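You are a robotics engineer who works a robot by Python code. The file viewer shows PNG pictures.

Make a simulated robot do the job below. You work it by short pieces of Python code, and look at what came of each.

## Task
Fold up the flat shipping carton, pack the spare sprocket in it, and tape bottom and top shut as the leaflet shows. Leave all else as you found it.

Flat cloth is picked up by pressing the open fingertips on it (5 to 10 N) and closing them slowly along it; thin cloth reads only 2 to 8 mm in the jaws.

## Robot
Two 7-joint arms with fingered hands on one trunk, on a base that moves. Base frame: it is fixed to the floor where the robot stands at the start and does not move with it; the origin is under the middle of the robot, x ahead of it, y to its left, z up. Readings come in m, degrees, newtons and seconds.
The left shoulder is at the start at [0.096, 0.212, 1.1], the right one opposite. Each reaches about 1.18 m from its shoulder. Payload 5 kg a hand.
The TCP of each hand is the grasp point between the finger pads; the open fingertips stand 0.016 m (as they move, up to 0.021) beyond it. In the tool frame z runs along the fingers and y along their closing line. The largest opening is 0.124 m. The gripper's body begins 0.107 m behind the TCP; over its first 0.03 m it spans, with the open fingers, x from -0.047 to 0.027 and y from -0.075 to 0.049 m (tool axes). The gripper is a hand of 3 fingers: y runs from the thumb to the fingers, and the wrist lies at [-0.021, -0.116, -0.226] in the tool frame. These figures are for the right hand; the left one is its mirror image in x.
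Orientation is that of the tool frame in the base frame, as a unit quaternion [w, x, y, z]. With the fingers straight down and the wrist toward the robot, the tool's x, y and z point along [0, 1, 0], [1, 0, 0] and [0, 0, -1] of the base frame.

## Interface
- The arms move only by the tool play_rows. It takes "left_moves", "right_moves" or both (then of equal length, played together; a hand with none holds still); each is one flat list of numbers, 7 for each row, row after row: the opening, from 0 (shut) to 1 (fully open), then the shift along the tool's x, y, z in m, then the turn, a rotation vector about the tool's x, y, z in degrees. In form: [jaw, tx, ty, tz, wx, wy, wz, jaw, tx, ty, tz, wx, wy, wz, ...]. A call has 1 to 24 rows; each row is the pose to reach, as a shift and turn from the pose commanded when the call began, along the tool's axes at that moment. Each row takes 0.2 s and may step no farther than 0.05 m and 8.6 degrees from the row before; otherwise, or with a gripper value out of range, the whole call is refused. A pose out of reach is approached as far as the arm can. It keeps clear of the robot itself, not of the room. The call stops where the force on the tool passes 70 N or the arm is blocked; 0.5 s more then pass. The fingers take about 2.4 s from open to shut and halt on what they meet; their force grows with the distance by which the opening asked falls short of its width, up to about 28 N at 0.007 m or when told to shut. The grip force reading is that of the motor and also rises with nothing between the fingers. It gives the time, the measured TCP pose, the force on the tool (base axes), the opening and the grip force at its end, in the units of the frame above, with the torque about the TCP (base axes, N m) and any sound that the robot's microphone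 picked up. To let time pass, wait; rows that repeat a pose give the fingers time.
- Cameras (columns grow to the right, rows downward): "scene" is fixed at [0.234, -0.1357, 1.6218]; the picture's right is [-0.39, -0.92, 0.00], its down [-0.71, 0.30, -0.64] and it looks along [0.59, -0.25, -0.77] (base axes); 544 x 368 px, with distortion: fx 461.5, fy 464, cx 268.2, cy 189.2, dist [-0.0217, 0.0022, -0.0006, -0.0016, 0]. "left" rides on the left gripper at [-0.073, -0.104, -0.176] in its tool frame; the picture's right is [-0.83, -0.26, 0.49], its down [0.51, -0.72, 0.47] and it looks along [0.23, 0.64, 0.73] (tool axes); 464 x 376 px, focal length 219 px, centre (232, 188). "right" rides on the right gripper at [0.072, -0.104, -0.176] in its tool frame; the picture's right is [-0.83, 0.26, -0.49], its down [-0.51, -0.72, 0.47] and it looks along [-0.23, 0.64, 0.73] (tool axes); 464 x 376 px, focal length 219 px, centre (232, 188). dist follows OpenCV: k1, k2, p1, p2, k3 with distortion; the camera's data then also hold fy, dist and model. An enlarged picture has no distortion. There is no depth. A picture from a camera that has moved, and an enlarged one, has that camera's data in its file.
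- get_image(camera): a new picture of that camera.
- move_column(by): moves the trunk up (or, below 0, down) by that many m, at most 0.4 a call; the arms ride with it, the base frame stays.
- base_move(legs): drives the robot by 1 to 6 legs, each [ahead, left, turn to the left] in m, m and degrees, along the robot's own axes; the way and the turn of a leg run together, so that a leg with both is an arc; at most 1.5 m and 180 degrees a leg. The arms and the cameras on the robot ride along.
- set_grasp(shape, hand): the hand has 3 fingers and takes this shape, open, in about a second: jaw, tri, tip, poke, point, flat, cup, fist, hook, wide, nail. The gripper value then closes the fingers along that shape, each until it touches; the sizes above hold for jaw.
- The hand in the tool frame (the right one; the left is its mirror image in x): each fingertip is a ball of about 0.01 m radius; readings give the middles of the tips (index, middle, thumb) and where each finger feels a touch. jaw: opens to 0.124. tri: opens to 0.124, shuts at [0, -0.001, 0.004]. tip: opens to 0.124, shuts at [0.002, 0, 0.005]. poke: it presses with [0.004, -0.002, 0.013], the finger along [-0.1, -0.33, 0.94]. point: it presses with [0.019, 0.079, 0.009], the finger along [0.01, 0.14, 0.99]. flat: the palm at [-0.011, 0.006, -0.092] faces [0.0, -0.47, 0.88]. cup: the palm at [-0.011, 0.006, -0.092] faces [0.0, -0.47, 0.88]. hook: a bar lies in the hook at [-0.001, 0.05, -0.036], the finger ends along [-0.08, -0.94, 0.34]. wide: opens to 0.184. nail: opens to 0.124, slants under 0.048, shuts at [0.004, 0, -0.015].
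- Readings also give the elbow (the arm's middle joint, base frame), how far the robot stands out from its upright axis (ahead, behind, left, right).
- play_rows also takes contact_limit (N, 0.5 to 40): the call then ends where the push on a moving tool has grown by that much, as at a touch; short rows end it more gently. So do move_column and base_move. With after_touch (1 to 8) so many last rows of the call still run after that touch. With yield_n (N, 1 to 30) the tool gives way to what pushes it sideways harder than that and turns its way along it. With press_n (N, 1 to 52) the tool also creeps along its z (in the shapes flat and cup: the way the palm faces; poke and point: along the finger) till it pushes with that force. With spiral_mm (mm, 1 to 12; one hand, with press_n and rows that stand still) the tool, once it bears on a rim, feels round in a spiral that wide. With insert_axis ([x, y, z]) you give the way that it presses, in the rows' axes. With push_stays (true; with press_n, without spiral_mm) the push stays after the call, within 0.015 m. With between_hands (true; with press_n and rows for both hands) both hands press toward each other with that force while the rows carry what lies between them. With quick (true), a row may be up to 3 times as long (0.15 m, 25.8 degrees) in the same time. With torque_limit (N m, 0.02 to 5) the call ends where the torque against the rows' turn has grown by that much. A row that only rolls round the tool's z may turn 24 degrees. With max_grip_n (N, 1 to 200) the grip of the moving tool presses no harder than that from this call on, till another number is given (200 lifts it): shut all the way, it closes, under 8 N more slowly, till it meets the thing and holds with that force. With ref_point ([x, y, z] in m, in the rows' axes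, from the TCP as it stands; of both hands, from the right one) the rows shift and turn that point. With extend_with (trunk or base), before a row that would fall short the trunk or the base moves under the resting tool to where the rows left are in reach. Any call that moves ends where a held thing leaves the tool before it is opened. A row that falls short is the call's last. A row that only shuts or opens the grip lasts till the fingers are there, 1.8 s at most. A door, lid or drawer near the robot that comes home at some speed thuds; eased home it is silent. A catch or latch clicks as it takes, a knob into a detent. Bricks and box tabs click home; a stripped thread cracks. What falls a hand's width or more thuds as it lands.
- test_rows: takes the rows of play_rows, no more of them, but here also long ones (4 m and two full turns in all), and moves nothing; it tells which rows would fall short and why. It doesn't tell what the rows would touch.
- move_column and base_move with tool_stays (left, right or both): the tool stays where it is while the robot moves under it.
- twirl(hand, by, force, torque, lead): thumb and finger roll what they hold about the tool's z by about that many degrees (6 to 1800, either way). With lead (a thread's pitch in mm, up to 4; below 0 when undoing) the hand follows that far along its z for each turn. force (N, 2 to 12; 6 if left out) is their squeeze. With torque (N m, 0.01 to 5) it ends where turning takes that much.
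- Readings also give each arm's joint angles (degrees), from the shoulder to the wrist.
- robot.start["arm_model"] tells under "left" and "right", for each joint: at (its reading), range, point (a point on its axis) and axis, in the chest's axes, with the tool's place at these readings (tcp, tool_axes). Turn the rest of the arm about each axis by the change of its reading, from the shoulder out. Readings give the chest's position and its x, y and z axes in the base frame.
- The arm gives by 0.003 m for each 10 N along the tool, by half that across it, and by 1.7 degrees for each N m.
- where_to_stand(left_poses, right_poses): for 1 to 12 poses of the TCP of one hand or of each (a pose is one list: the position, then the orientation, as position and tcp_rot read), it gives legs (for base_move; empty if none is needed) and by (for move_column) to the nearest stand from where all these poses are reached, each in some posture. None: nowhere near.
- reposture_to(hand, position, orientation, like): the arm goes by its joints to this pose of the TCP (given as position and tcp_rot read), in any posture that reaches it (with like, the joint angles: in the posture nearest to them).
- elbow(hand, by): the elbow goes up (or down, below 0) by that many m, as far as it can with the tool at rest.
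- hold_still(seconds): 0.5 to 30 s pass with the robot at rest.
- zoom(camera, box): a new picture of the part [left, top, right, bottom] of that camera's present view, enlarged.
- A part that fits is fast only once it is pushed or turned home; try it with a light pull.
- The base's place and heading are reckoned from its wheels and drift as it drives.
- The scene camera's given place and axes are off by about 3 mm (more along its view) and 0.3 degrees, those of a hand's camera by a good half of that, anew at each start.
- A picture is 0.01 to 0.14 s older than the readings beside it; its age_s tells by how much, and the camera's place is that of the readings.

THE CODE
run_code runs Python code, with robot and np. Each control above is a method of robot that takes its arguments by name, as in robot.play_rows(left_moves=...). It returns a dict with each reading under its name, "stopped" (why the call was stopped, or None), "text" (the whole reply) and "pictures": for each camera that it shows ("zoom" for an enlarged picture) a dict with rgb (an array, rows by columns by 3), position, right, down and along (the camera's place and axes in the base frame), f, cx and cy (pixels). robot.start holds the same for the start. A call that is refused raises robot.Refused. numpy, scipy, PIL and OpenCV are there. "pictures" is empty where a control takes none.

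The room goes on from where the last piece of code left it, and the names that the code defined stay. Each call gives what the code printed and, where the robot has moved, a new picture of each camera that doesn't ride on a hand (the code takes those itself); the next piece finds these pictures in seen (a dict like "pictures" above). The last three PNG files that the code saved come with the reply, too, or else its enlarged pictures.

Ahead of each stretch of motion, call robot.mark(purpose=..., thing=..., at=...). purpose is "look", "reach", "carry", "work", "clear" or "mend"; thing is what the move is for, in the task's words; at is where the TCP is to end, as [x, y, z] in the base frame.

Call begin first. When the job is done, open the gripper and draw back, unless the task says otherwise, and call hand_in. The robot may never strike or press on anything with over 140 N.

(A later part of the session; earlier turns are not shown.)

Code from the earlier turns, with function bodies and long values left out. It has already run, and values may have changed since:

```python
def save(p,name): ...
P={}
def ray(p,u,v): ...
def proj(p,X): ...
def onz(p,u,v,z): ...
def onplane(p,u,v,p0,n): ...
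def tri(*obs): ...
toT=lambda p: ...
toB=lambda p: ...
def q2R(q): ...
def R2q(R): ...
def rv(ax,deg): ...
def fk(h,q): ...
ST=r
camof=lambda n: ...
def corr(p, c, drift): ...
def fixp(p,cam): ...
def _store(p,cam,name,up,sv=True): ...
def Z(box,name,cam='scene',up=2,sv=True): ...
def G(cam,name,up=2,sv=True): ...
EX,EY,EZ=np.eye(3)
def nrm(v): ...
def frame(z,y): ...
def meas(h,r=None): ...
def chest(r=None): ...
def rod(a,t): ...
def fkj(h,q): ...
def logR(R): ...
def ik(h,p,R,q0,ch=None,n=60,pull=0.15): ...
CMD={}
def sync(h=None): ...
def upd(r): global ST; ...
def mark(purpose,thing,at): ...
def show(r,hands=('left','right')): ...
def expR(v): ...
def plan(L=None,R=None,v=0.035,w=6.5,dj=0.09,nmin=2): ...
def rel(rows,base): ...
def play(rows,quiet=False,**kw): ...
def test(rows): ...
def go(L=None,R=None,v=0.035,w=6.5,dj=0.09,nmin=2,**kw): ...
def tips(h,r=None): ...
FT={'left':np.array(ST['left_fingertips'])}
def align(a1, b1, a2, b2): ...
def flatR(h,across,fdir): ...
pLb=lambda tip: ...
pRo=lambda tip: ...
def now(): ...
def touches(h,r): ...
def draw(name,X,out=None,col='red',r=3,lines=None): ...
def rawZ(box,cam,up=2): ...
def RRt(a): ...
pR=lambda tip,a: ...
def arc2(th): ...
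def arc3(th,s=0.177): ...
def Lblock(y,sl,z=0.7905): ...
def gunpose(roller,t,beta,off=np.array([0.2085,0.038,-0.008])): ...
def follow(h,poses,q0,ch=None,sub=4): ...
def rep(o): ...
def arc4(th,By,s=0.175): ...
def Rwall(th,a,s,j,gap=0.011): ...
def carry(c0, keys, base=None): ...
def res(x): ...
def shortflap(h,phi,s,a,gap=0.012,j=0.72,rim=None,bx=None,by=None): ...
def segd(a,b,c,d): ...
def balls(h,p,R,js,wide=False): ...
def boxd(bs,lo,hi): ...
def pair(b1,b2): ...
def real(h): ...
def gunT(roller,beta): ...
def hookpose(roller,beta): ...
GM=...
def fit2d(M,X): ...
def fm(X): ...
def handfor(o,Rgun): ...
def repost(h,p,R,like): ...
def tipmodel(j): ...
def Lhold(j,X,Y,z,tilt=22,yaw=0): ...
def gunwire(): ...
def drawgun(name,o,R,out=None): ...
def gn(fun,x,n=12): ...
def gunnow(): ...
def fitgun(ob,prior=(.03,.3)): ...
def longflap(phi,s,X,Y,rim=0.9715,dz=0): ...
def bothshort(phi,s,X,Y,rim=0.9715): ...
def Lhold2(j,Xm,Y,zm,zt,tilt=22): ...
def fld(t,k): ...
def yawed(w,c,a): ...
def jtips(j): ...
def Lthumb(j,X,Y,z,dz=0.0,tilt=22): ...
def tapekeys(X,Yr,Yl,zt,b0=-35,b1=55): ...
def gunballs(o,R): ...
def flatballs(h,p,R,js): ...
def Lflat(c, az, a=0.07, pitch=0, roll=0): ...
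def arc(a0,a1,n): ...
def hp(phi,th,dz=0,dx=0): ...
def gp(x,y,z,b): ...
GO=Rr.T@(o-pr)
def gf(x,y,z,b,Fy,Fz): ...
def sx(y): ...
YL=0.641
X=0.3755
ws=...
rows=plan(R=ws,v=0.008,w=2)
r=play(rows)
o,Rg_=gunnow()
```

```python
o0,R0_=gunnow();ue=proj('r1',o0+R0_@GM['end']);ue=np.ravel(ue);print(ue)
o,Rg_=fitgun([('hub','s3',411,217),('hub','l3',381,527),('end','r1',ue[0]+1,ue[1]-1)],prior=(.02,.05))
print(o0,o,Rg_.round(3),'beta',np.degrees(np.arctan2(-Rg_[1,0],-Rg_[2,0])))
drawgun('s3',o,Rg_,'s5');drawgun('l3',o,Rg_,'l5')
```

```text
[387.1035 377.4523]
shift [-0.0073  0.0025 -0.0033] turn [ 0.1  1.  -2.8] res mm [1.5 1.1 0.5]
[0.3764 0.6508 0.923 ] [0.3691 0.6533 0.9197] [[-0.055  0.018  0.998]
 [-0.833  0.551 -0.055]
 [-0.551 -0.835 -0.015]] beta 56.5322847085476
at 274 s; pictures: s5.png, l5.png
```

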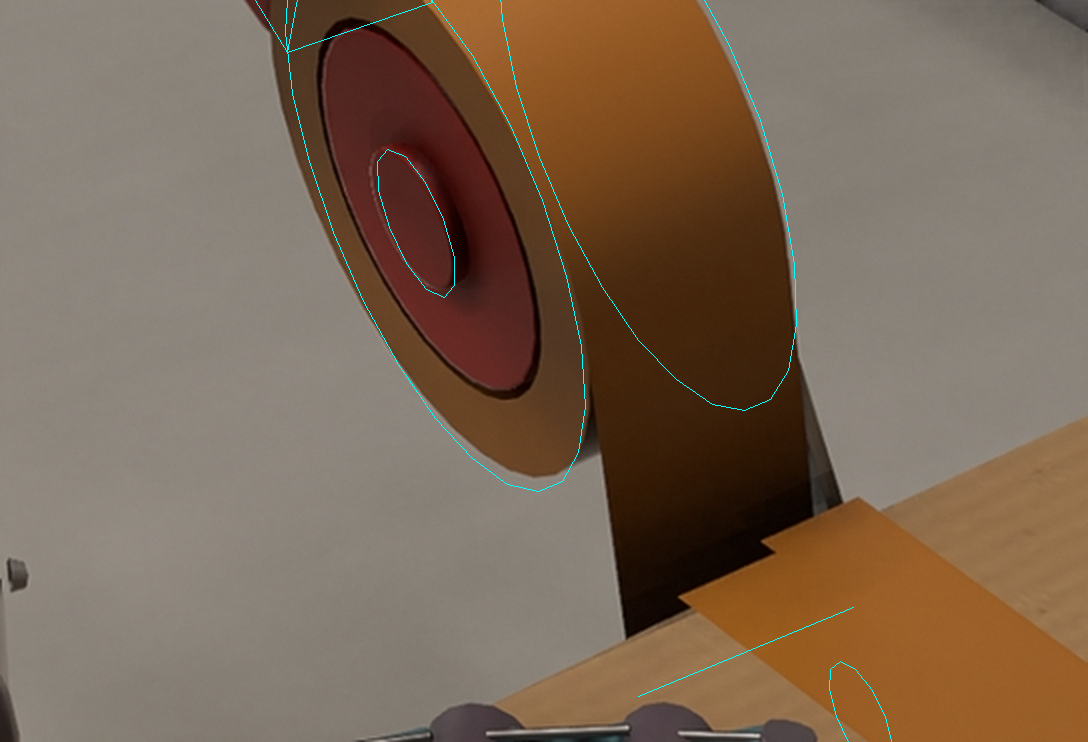

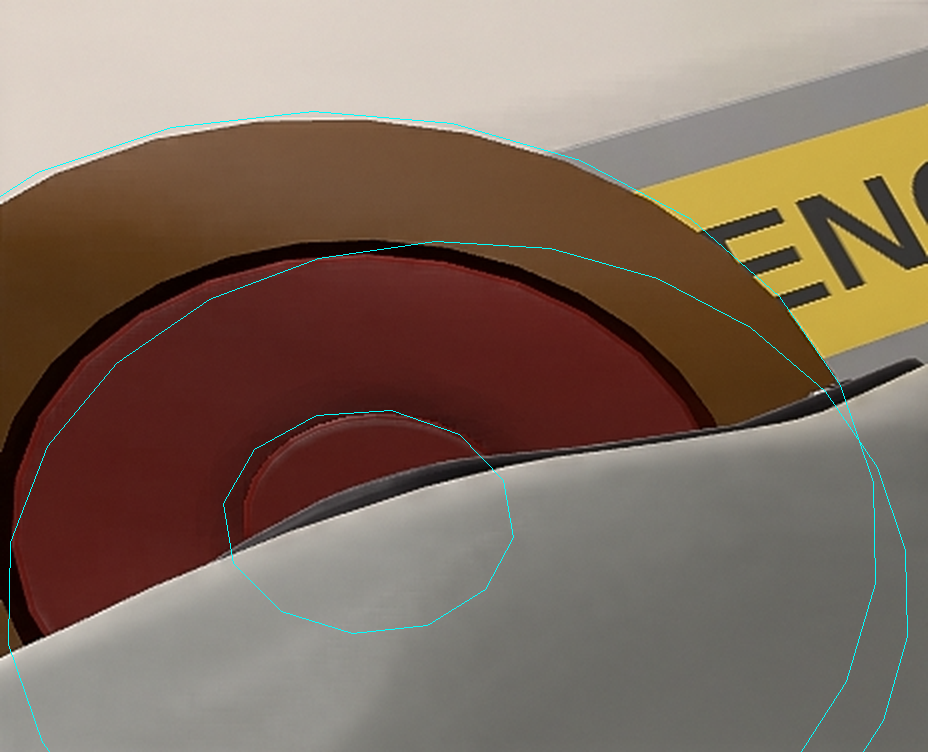

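```python
p0,R0=CMD['right'];print(p0+R0@GO)
ws=[(p0+[0,0,.02],R0,0.),(p0+[0,-.001,.038],R0,0.),(p0+[0,-.009,.041],R0,0.)]
mark('mend','tape leg on the left end wall',ws[-1][0])
r=go(R=ws,v=0.007);show(r,['left']);print(gunnow()[0],touches('right',r))
Z([125,0,225,75],'s3')
```

```text
[0.3755 0.6494 0.9215]
t 276.3 stopped: None {'left_touch': [[-0.016, 0.1128, -0.0254], [0.0182, 0.0858, -0.0535], None], 'right_touch': [[0.0119, -0.0057, -0.0618], [-0.0118, -0.0039, -0.0709], [0.0298, -0.0068, -0.0832]], "right joints allow a turn about the tool's z of": [110.0, -360.0], 'heard': 'rip'}
  right [0.4152 0.8674 1.0714] dev [1.5 2.  2.5] [0.5 0.1 0. ] F [-0.4  4.6 -3.1] M [ 0.99 -0.15 -0.09] w 0.002 g 27.9 q [ 76   0 -62  82  -4 -63 116]
t 276.3 stopped: None {'left_touch': [[-0.016, 0.1128, -0.0254], [0.0182, 0.0858, -0.0535], None], 'right_touch': [[0.0119, -0.0057, -0.0618], [-0.0118, -0.0039, -0.0709], [0.0298, -0.0068, -0.0832]], "right joints allow a turn about the tool's z of": [110.0, -360.0], 'heard': 'rip'}
  left [0.2441 0.5997 0.8771] dev [1.7 5.2 5. ] [-0.2 -0.7  0.1] F [ 0.4 -0.6 13.5] M [-0.18 -0.63  0.  ] w 0.1192 g 0.1 q [ 43  43 -47 109  22 -13  30]
[0.3768 0.6434 0.963 ] [[0.3825, 0.8355, 1.115], [0.3752, 0.8154, 1.1011], [0.3744, 0.8316, 1.1415]]
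at 276 s; pictures: scene, s3.png
```

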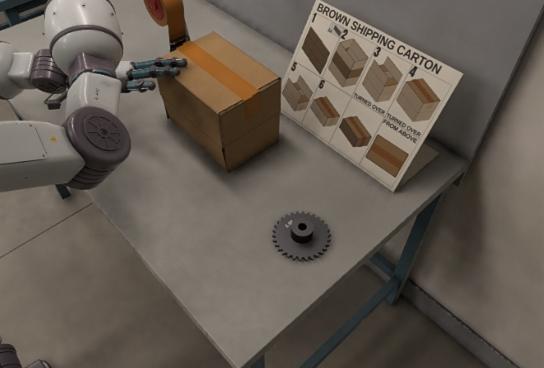

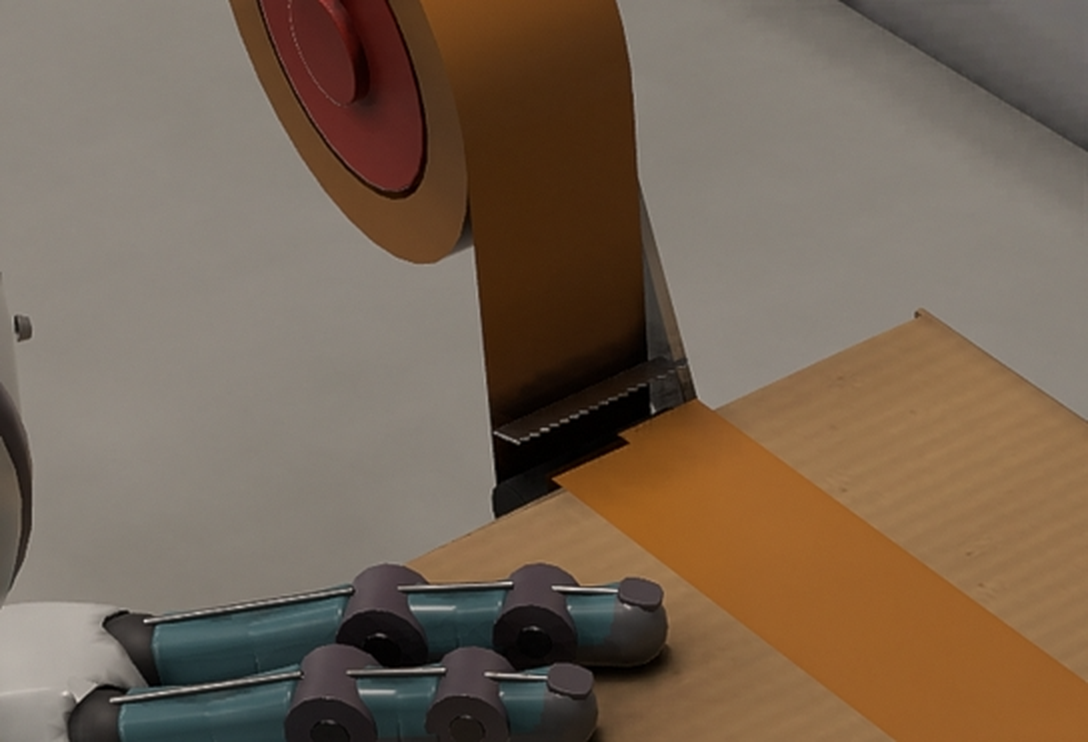

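```python
p0,R0=CMD['right']
ws=[(p0+[0,-.0015,-.008],R0,0.),(p0+[0,-.002,-.043],R0,0.)]
mark('work','tape leg on the left end wall',ws[-1][0])
r=go(R=ws,v=0.006);show(r,['left']);print(gunnow()[0],touches('right',r))
Z([125,0,225,75],'s3');G('left','l1')
```

```text
t 278.5 stopped: None {'left_touch': [[-0.0152, 0.1133, -0.0252], [0.0183, 0.086, -0.0535], None], 'right_touch': [[0.0121, -0.0049, -0.0615], [-0.0116, -0.0059, -0.0708], [0.0289, -0.0069, -0.0828]], "right joints allow a turn about the tool's z of": [110.0, -360.0], 'heard': 'rip'}
  right [0.413  0.8657 1.0281] dev [-0.7  2.3  2.2] [0.8 0.1 0.1] F [ 0.1  4.2 -4.3] M [ 1.08 -0.17 -0.08] w 0.002 g 27.5 q [ 74   0 -63  80  -7 -60 118]
t 278.5 stopped: None {'left_touch': [[-0.0152, 0.1133, -0.0252], [0.0183, 0.086, -0.0535], None], 'right_touch': [[0.0121, -0.0049, -0.0615], [-0.0116, -0.0059, -0.0708], [0.0289, -0.0069, -0.0828]], "right joints allow a turn about the tool's z of": [110.0, -360.0], 'heard': 'rip'}
  left [0.244  0.5995 0.8768] dev [1.6 5.  4.7] [-0.1 -0.8  0.1] F [-0.4 -0.5 13.7] M [-0.22 -0.59 -0.01] w 0.1192 g 0.0 q [ 43  43 -47 109  21 -13  30]
[0.3749 0.6422 0.9186] [[0.3812, 0.8335, 1.0717], [0.3715, 0.8147, 1.0574], [0.3722, 0.8294, 1.097]]
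at 278 s; pictures: scene, s3.png, l1.png
```

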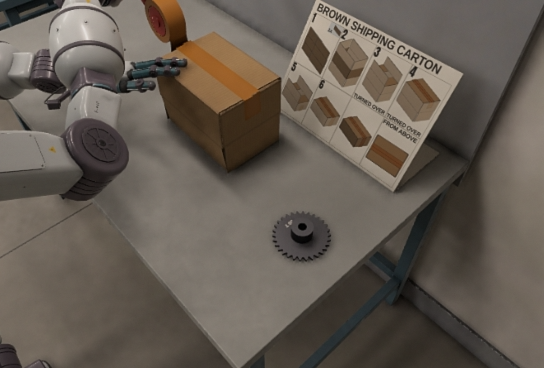

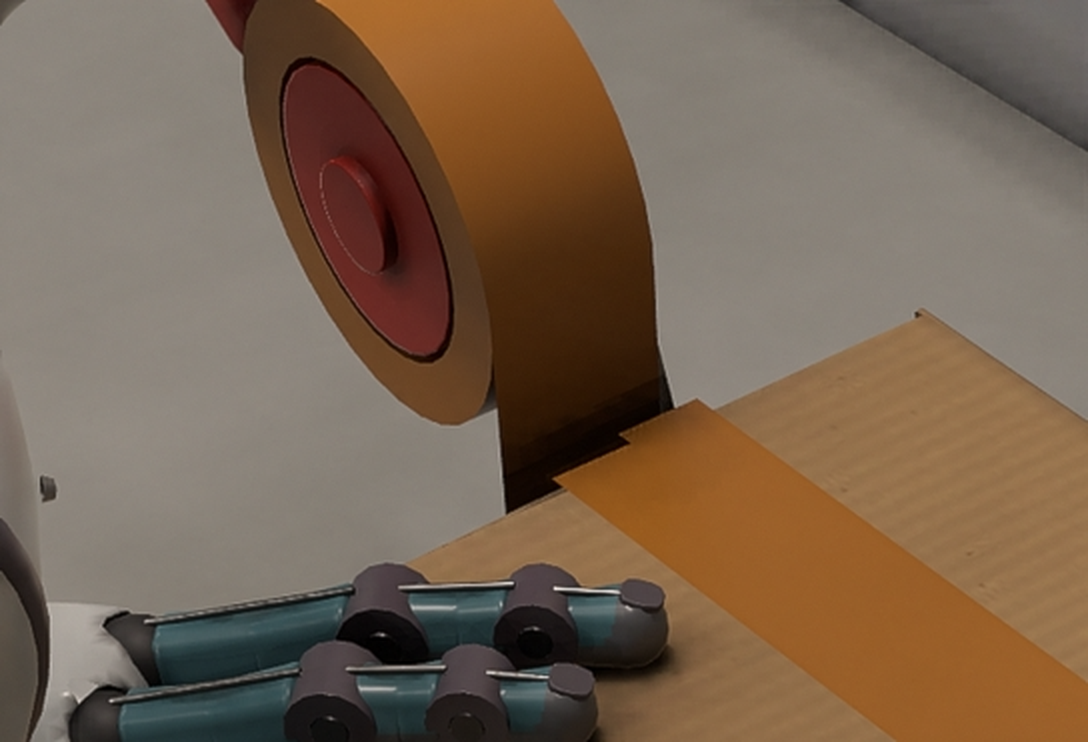

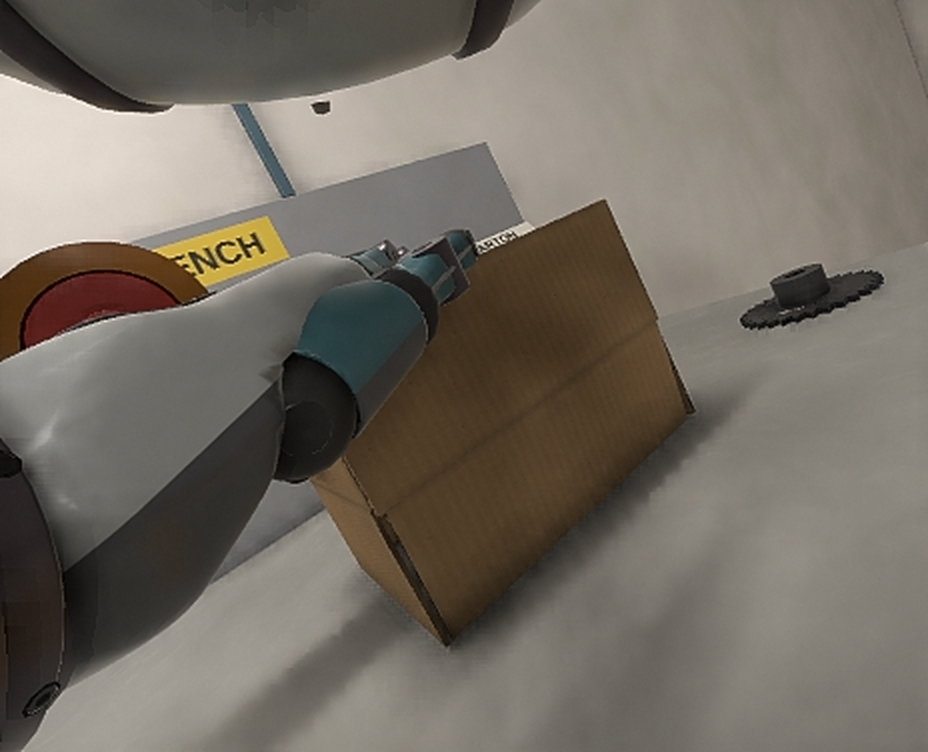

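```python
G('right','r1');Z([0,105,110,190],'l3','left')
o0,R0_=gunnow();piv=o0+R0_@np.array([-.24,-.033,0])
def rotg(d,dx=0): Q=rv(EX,d);return piv+Q@(o0-piv)+[dx,0,0],Q@R0_
for d in (0,2,3,4):
    o,Rg_=rotg(d);print(d,o.round(4),proj('s3',o+Rg_@GM['hub']).round(0),proj('l3',o+Rg_@GM['hub']).round(0),np.degrees(np.arctan2(-Rg_[1,0],-Rg_[2,0])).round(1))
print('edge',onz('s3',920,315,.9725),onz('s3',718,410,.9725))
o,Rg_=rotg(3);drawgun('s3',o,Rg_,'s5');drawgun('l3',o,Rg_,'l5');drawgun('r1',o,Rg_,'r5')
```

```text
0 [0.3749 0.6422 0.9186] [379. 201.] [501. 488.] 56.1
2 [0.3749 0.6479 0.9124] [378. 215.] [503. 524.] 54.1
3 [0.3749 0.6509 0.9094] [377. 221.] [503. 542.] 53.1
4 [0.3749 0.6539 0.9064] [377. 227.] [503. 560.] 52.1
edge [0.4646 0.6383 0.9725] [0.3994 0.6383 0.9725]
at 278 s; pictures: s5.png, l5.png, r5.png
```

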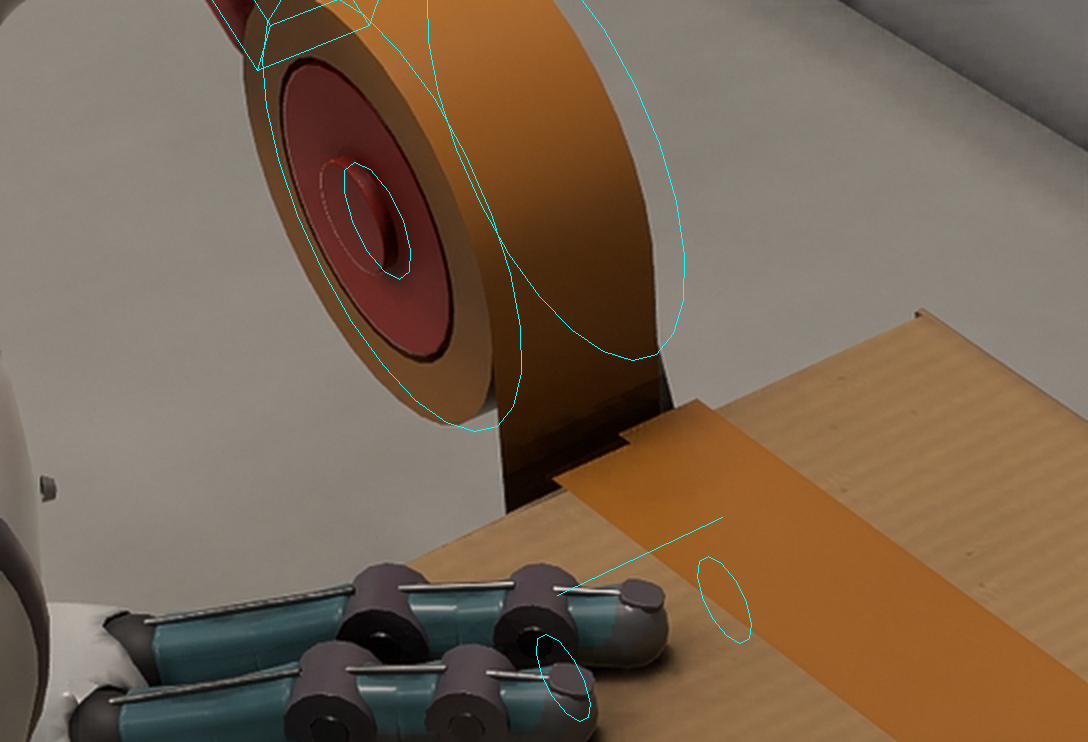

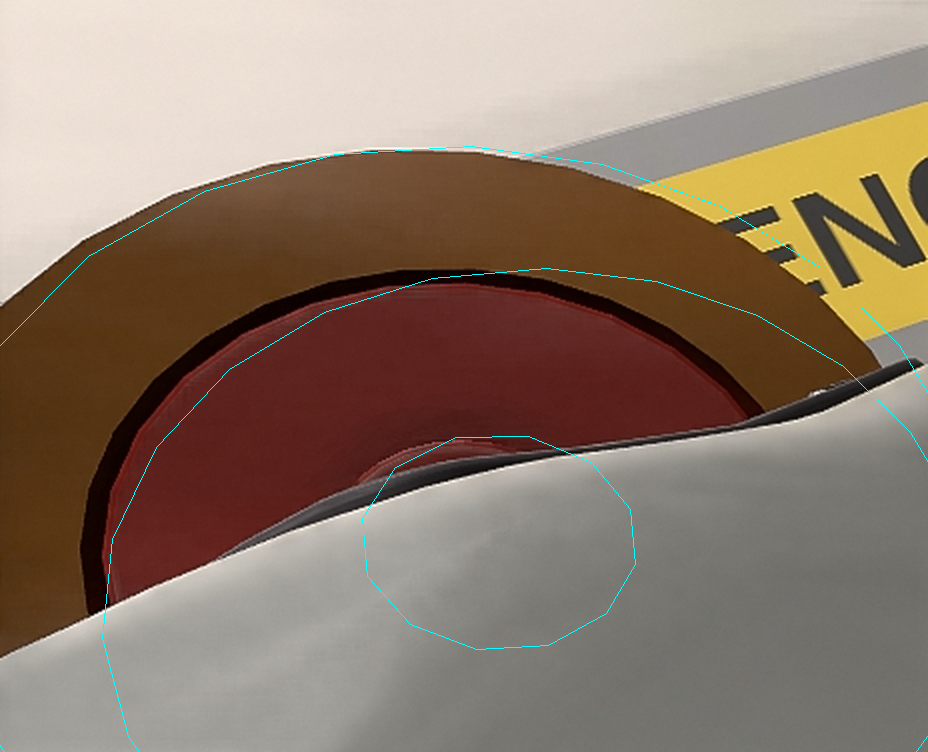

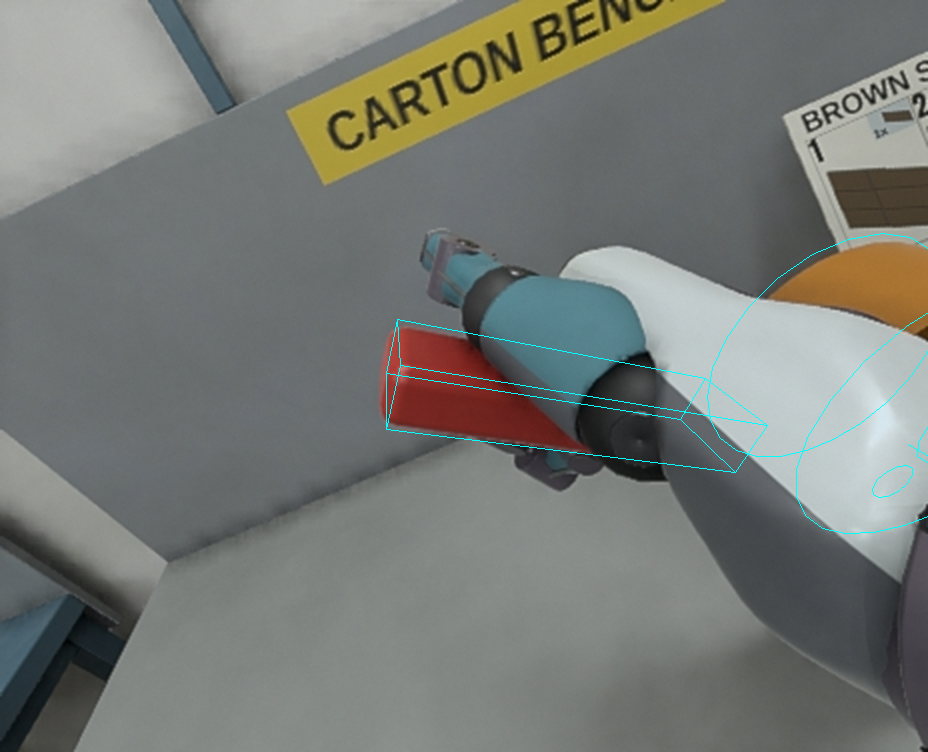

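```python
p0,R0=CMD['right'];pm,Rm=meas('right')
roller=np.array([.373,.6545,.910]);rl=Rm.T@(roller-pm);rc=p0+R0@rl   # commanded place of the real roller
def tilt(d,dy=0,dz=0): Q=rv(EX,d);return (rc+Q@(p0-rc)+[0,dy,dz],Q@R0,0.)
ws=[tilt(8,-.001,-.003),tilt(19,-.003,-.004)]
rows=plan(R=ws,v=0.01,w=2.2);test(rows)
mark('work','tape, cut with the blade',ws[-1][0])
r=play(rows);show(r,['left']);print(touches('right',r))
Z([125,0,225,75],'s3');G('left','l1')
```

```text
test 11 rows: every row is in reach
right fingertips at the last pose, as now bent (base frame): [[1.377, -0.299, 1.115], [1.361, -0.297, 1.095], [1.384, -0.371, 1.161]]
t 281.1 stopped: None {'left_touch': [[-0.0168, 0.1138, -0.0243], [0.0155, 0.124, -0.018], None], 'right_touch': [[0.0118, -0.005, -0.063], [-0.0113, -0.0053, -0.0707], [0.0298, -0.0063, -0.0826]], "right joints allow a turn about the tool's z of": [120.0, -60.0]}
  right [0.4123 0.8157 1.0903] dev [-1.4  4.4  5.4] [ 0.4  0.1 -0.4] F [ 2.5 10.3  2.1] M [ 0.65 -0.02 -0.25] w 0.002 g 28.3 q [ 70   5 -55  88  -5 -54 127]
t 281.1 stopped: None {'left_touch': [[-0.0168, 0.1138, -0.0243], [0.0155, 0.124, -0.018], None], 'right_touch': [[0.0118, -0.005, -0.063], [-0.0113, -0.0053, -0.0707], [0.0298, -0.0063, -0.0826]], "right joints allow a turn about the tool's z of": [120.0, -60.0]}
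  left [0.2431 0.5968 0.8753] dev [0.7 2.4 3.2] [ 0.1 -0.9 -0.5] F [-0.6 -3.4 11.4] M [-0.02 -0.69 -0.28] w 0.1192 g 0.0 q [ 43  43 -48 109  22 -12  29]
[[0.3792, 0.7704, 1.1215], [0.3709, 0.7583, 1.1021], [0.3717, 0.7598, 1.1449]]
at 281 s; pictures: scene, s3.png, l1.png
```

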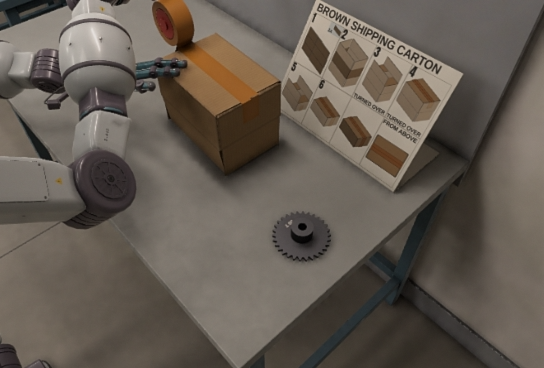

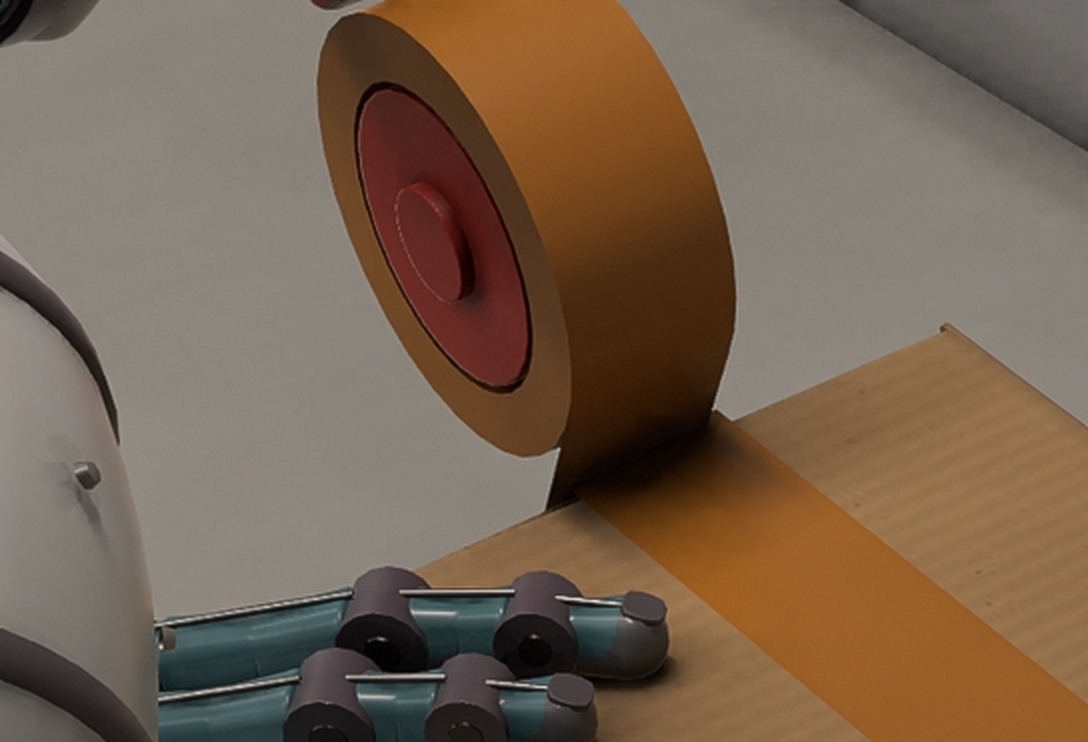

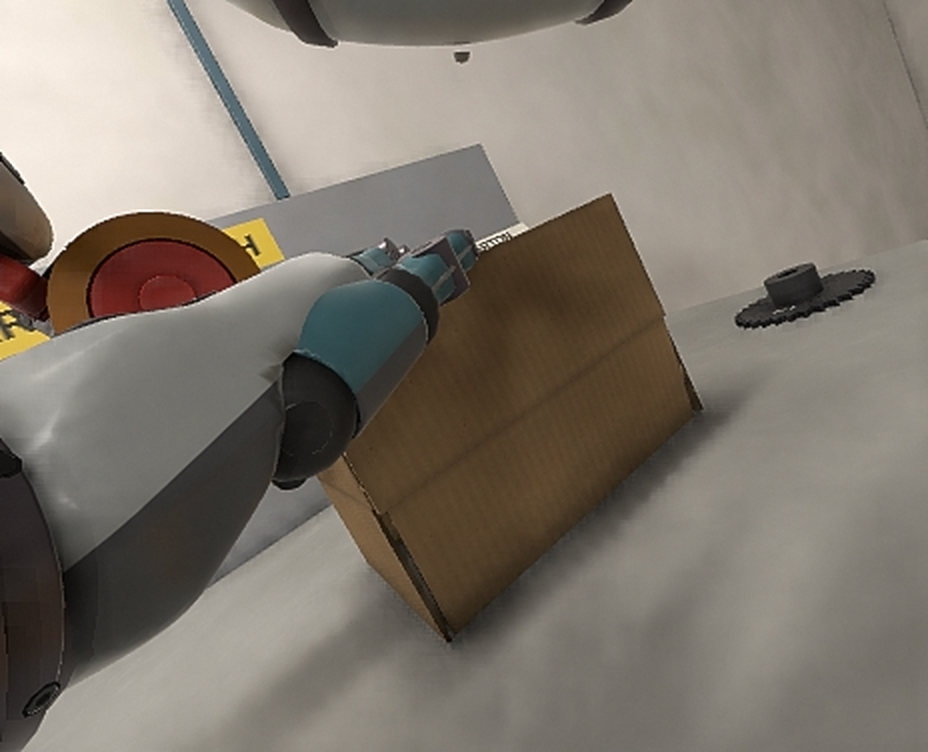

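```python
Z([0,90,180,260],'l3','left');G('right','r1')
print(tri(('s3',428,241),('l1',168,300)))
o0,R0_=gunnow();piv=o0+R0_@np.array([-.24,-.033,0])
for d in (0,2,3,4):
    o,Rg_=rotg(d);print(d,o.round(4),(o+Rg_@GM['hub']).round(4),proj('s3',o+Rg_@GM['hub']).round(0),np.degrees(np.arctan2(-Rg_[1,0],-Rg_[2,0])).round(1))
print('edge',onz('s3',944,329,.9725),onz('s3',735,420,.9725),onz('s3',420,568,.9725))
o,Rg_=rotg(3);drawgun('l3',o,Rg_,'l5');drawgun('r1',o,Rg_,'r5')
```

```text
(array([0.3427, 0.6662, 1.0293]), array([0.0008, 0.0008]))
0 [0.3726 0.6391 0.9153] [0.3448 0.6556 1.0347] [458. 237.] 37.5
2 [0.3726 0.6465 0.9112] [0.3448 0.6588 1.0311] [453. 246.] 35.5
3 [0.3726 0.6503 0.9093] [0.3448 0.6605 1.0294] [451. 250.] 34.5
4 [0.3726 0.6541 0.9075] [0.3448 0.6622 1.0277] [448. 253.] 33.5
edge [0.4651 0.6288 0.9725] [0.3999 0.6317 0.9725] [0.3044 0.6319 0.9725]
at 281 s; pictures: r1.png, l5.png, r5.png
```

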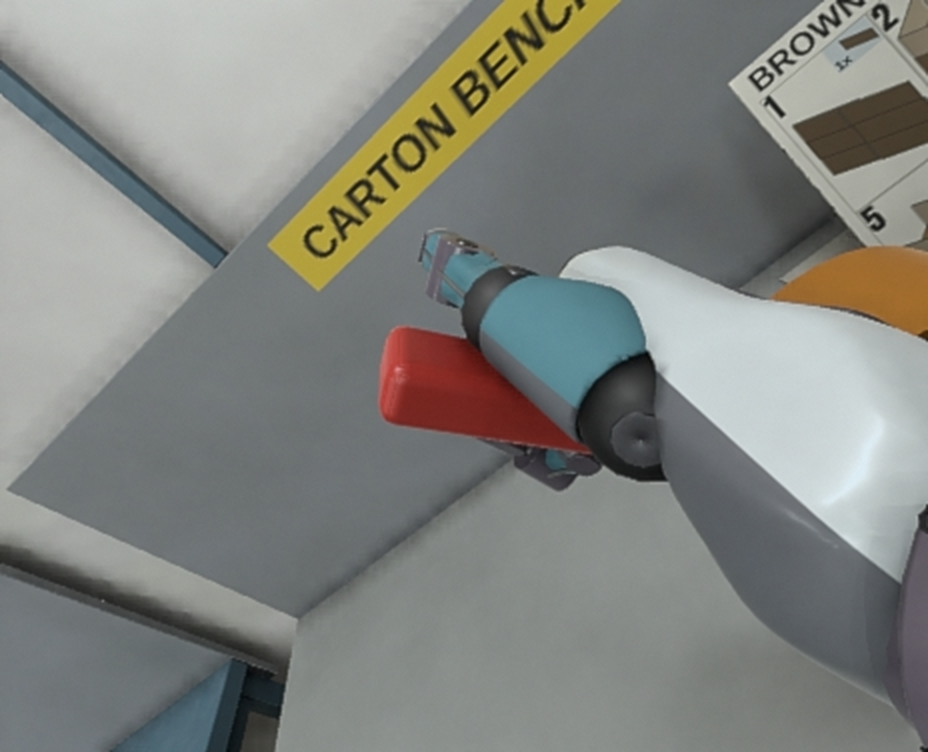

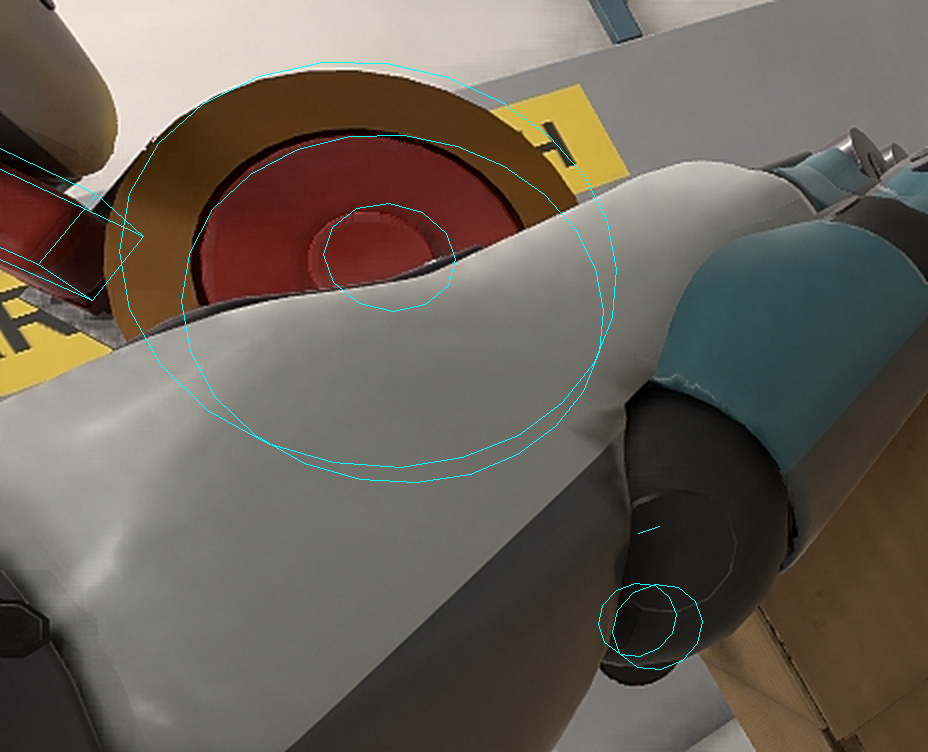

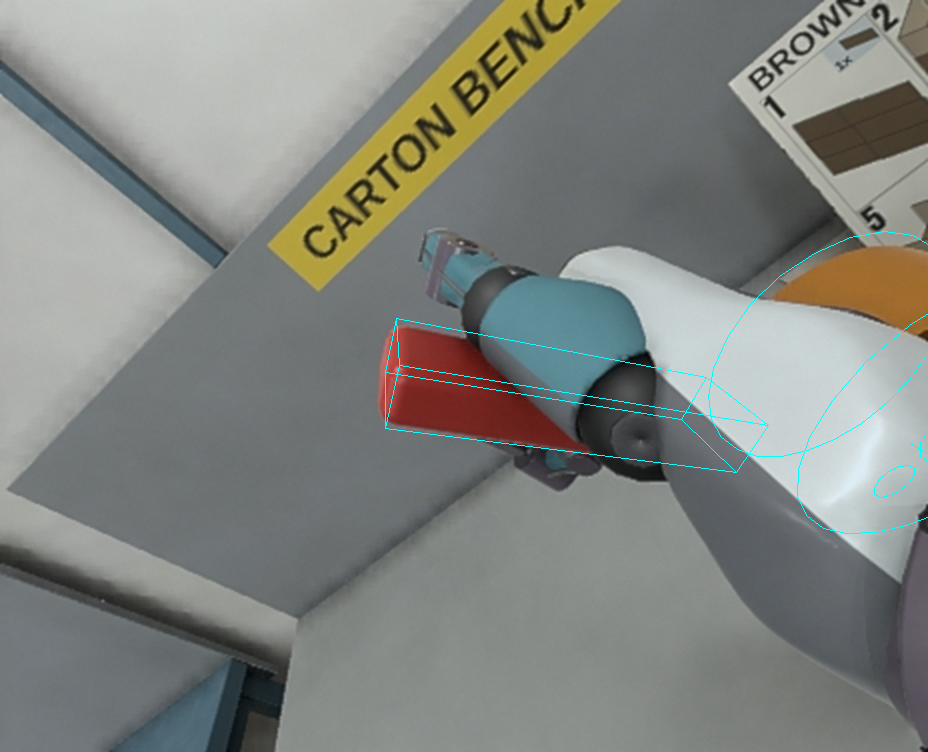

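```python
p0,R0=CMD['right'];wr=(p0+[0,.012,.005],R0,0.)
r=go(R=[wr],v=0.006)
pl,Rl=CMD['left'];cam=pl+Rl@np.array([-0.073,-0.104,-0.176]);Q=rv(EZ,5)@expR(np.radians(-17)*(rv(EZ,-40)@EY))
wl=(cam+Q@(pl-cam)+[-.005,.005,.008],Q@Rl,1.)
o=follow('left',[meas('left'),wl[:2]],ST['left_joint angles'])[-1];bl=flatballs('left',wl[0],wl[1],o[3])
print('clear',pair(bl,real('right')),boxd(bl,[0,0,.7],[.75,1.4,.78]),(FT['left']@wl[1].T+wl[0]).round(3))
rows=plan(L=[wl],v=0.015,w=3.5);test(rows)
mark('look','tape leg on the left end wall',wl[0])
r=play(rows);show(r,['right'])
G('left','l1');Z([90,170,230,300],'l3','left')
```

```text
t 282.4 stopped: None {'left_touch': [[-0.0154, 0.1125, -0.0254], [0.0155, 0.1264, -0.018], None], 'right_touch': [[0.0122, -0.005, -0.0632], [-0.0123, -0.0037, -0.0723], [0.0278, -0.0082, -0.0827]], "right joints allow a turn about the tool's z of": [120.0, -60.0]}
  right [0.414  0.8229 1.0918] dev [ 0.3 -0.4  1.9] [ 0.2  0.  -0.2] F [ 0.1  0.5 -3.4] M [ 0.6  -0.19  0.03] w 0.002 g 28.6 q [ 70   4 -55  88  -5 -54 127]
clear 0.02001128998761438 0.0925339774573475 [[0.277 0.584 1.059]
 [0.305 0.602 1.064]
 [0.215 0.586 1.035]]
test 7 rows: every row is in reach
left fingertips at the last pose, as now bent (base frame): [[1.167, -0.266, 1.054], [1.194, -0.287, 1.059], [1.147, -0.207, 1.031]]
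t 284.0 stopped: None {'right_touch': [[0.0123, -0.0048, -0.0633], [-0.0114, -0.0042, -0.0714], [0.0278, -0.0076, -0.0826]], "left joints allow a turn about the tool's z of": [110.0, -60.0]}
  left [0.2546 0.6116 0.9365] dev [ 1.9  1.7 -4.1] [ 0.5  0.6 -0. ] F [ 1.3 -0.2 -1. ] M [ 0.    0.01 -0.03] w 0.0 g 0.0 q [ 32  36 -32 111  14  -3  28]
t 284.0 stopped: None {'right_touch': [[0.0123, -0.0048, -0.0633], [-0.0114, -0.0042, -0.0714], [0.0278, -0.0076, -0.0826]], "left joints allow a turn about the tool's z of": [110.0, -60.0]}
  right [0.4149 0.8229 1.0918] dev [ 1.1 -0.4  1.9] [ 0.1  0.1 -0.1] F [ 0.8 -0.2 -4.7] M [ 0.64 -0.14 -0.03] w 0.002 g 28.0 q [ 70   4 -55  88  -5 -54 127]
at 284 s; pictures: scene, l1.png, l3.png
```

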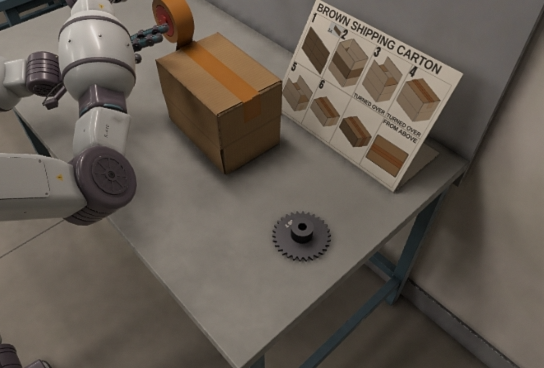

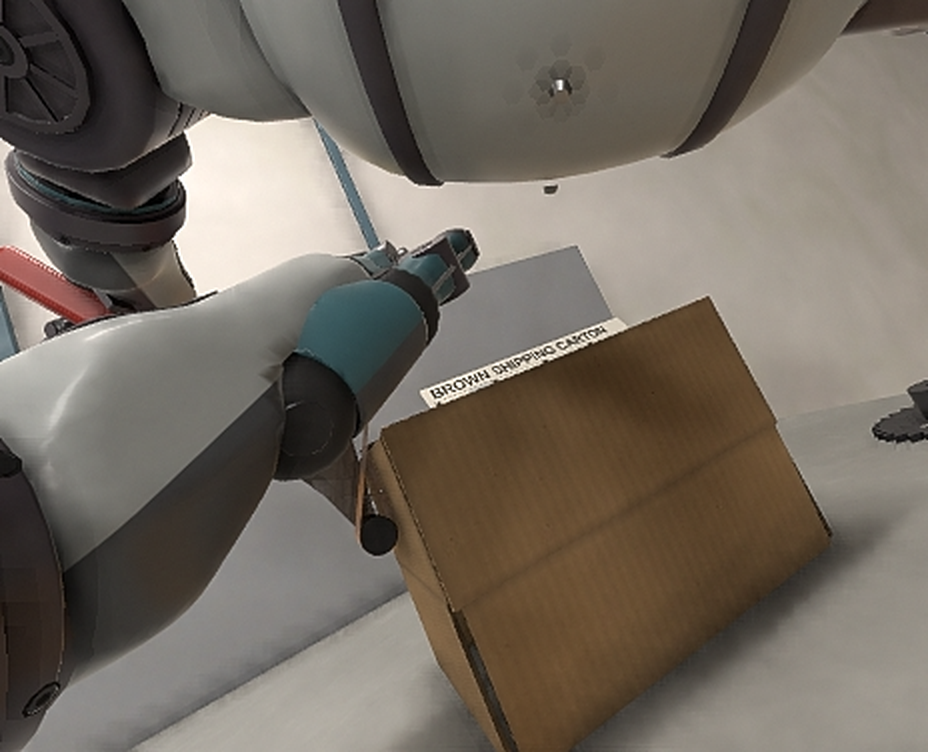

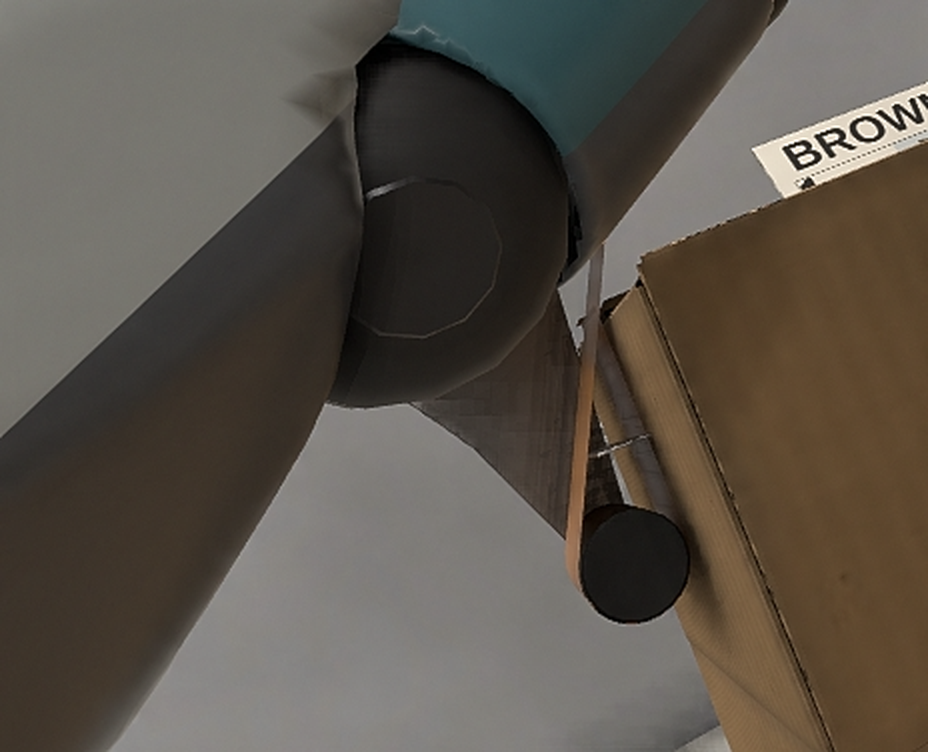

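```python
Z([165,215,215,290],'l3','left');Z([175,240,211,284],'l4','left')
from PIL import ImageEnhance
for n in('l3','l4'):
    ImageEnhance.Brightness(P[n]['im']).enhance(2.0).save(n+'.png')
```

```text
at 284 s; pictures: l3.png, l4.png
```

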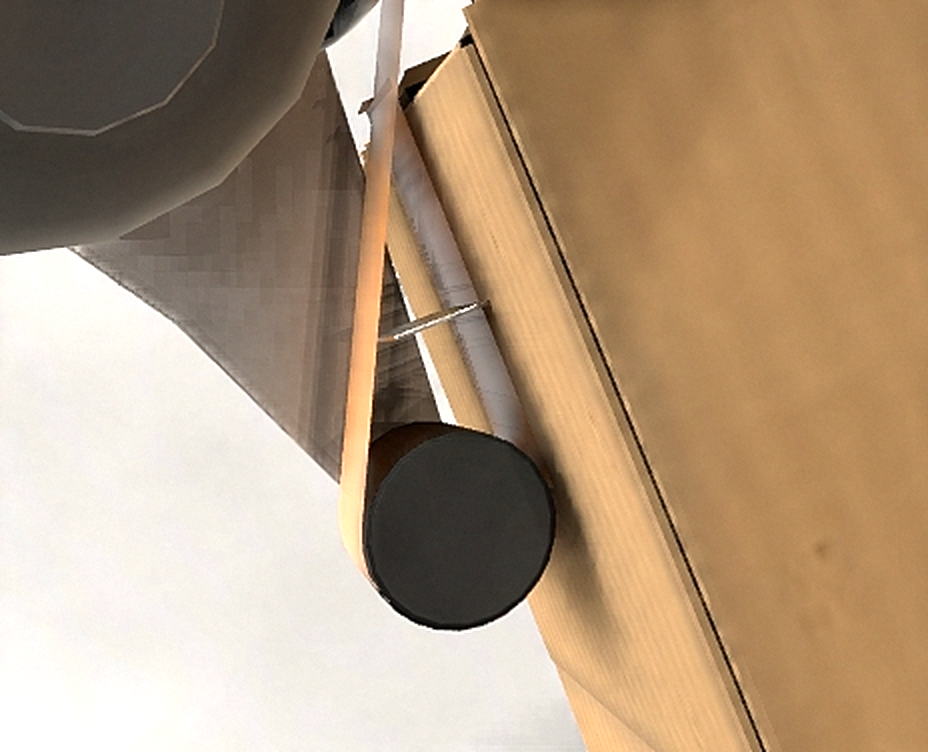

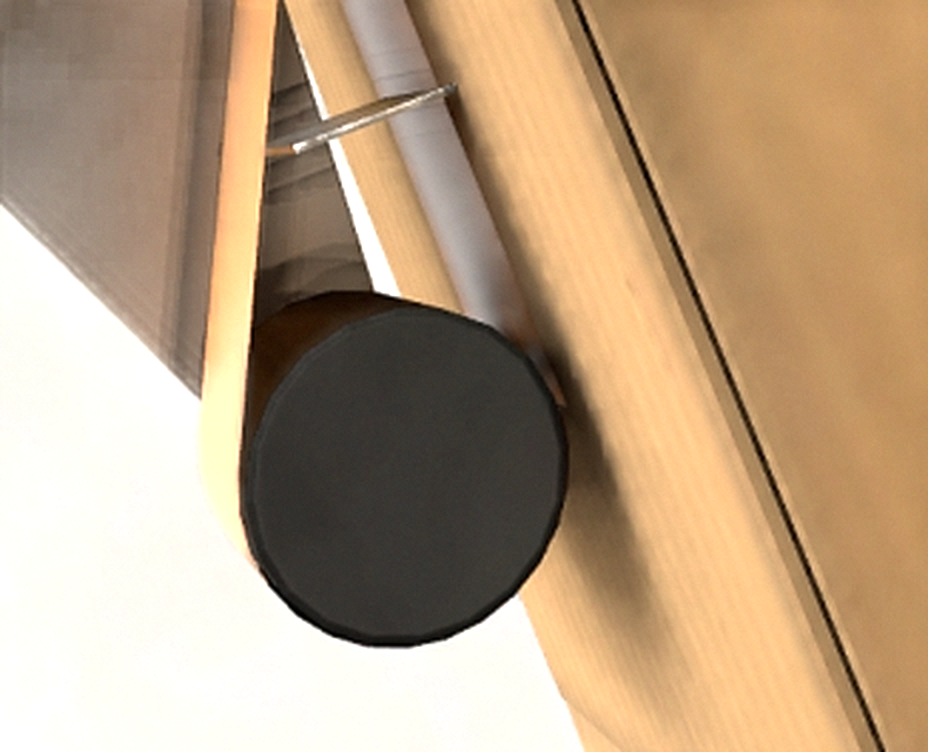

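```python
print('cam',P['l4']['position'] if 'position' in P['l4'] else P['l4'].keys())
for nm,(n,u,v,X) in dict(roller=('l4',408,478,.3465),blade=('l4',455,90,.3465),bladeroot=('l4',295,148,.3465),legend=('l4',565,405,.35),legmid=('l4',405,0,.35),legtop=('l3',402,105,.35),spanTop=('l3',402,0,.349),spanBot=('l3',365,520,.349),nearcornerTop=('l3',465,42,.283),nearcornerLow=('l3',752,750,.283)).items():
    print(nm,onplane(n,u,v,[X,0,0],EX).round(4))
Z([125,0,285,120],'s3')
```

```text
cam [0.0472 0.6823 0.9469]
roller [0.3465 0.6512 0.9149]
blade [0.3465 0.6375 0.9395]
bladeroot [0.3465 0.6501 0.9405]
legend [0.35   0.6381 0.9141]
legmid [0.35   0.638  0.9473]
legtop [0.35   0.6379 0.9683]
spanTop [0.349  0.6329 0.9814]
spanBot [0.349  0.6614 0.9212]
nearcornerTop [0.283  0.6392 0.9672]
nearcornerLow [0.283  0.6392 0.8893]
at 284 s; pictures: s3.png
```

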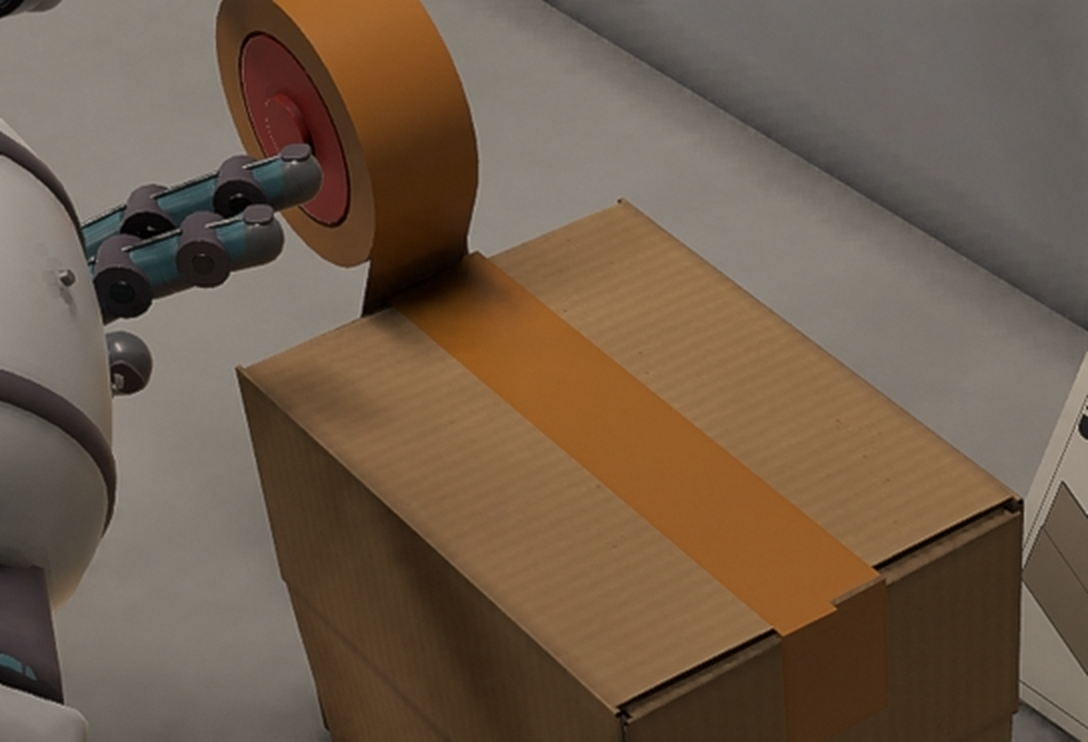

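```python
p0,R0=CMD['right'];wr=(p0+[0,.02,.004],R0,0.)
mark('clear','tape gun',wr[0])
r=go(R=[wr],v=0.006)
Z([155,215,215,295],'l3','left');ImageEnhance.Brightness(P['l3']['im']).enhance(2.0).save('l3.png');Z([125,0,285,120],'s3')
```

```text
t 286.0 stopped: None {'right_touch': [[0.012, -0.0053, -0.0628], [-0.0122, -0.0038, -0.072], [0.028, -0.0072, -0.0831]], "right joints allow a turn about the tool's z of": [120.0, -20.0]}
  right [0.4133 0.8419 1.095 ] dev [-0.5 -1.4  1.1] [ 0.1  0.1 -0.1] F [ 0.5 -0.2 -4.1] M [ 0.59 -0.11  0.01] w 0.002 g 27.9 q [ 71   2 -56  86  -6 -54 127]
at 286 s; pictures: scene, l3.png, s3.png
```

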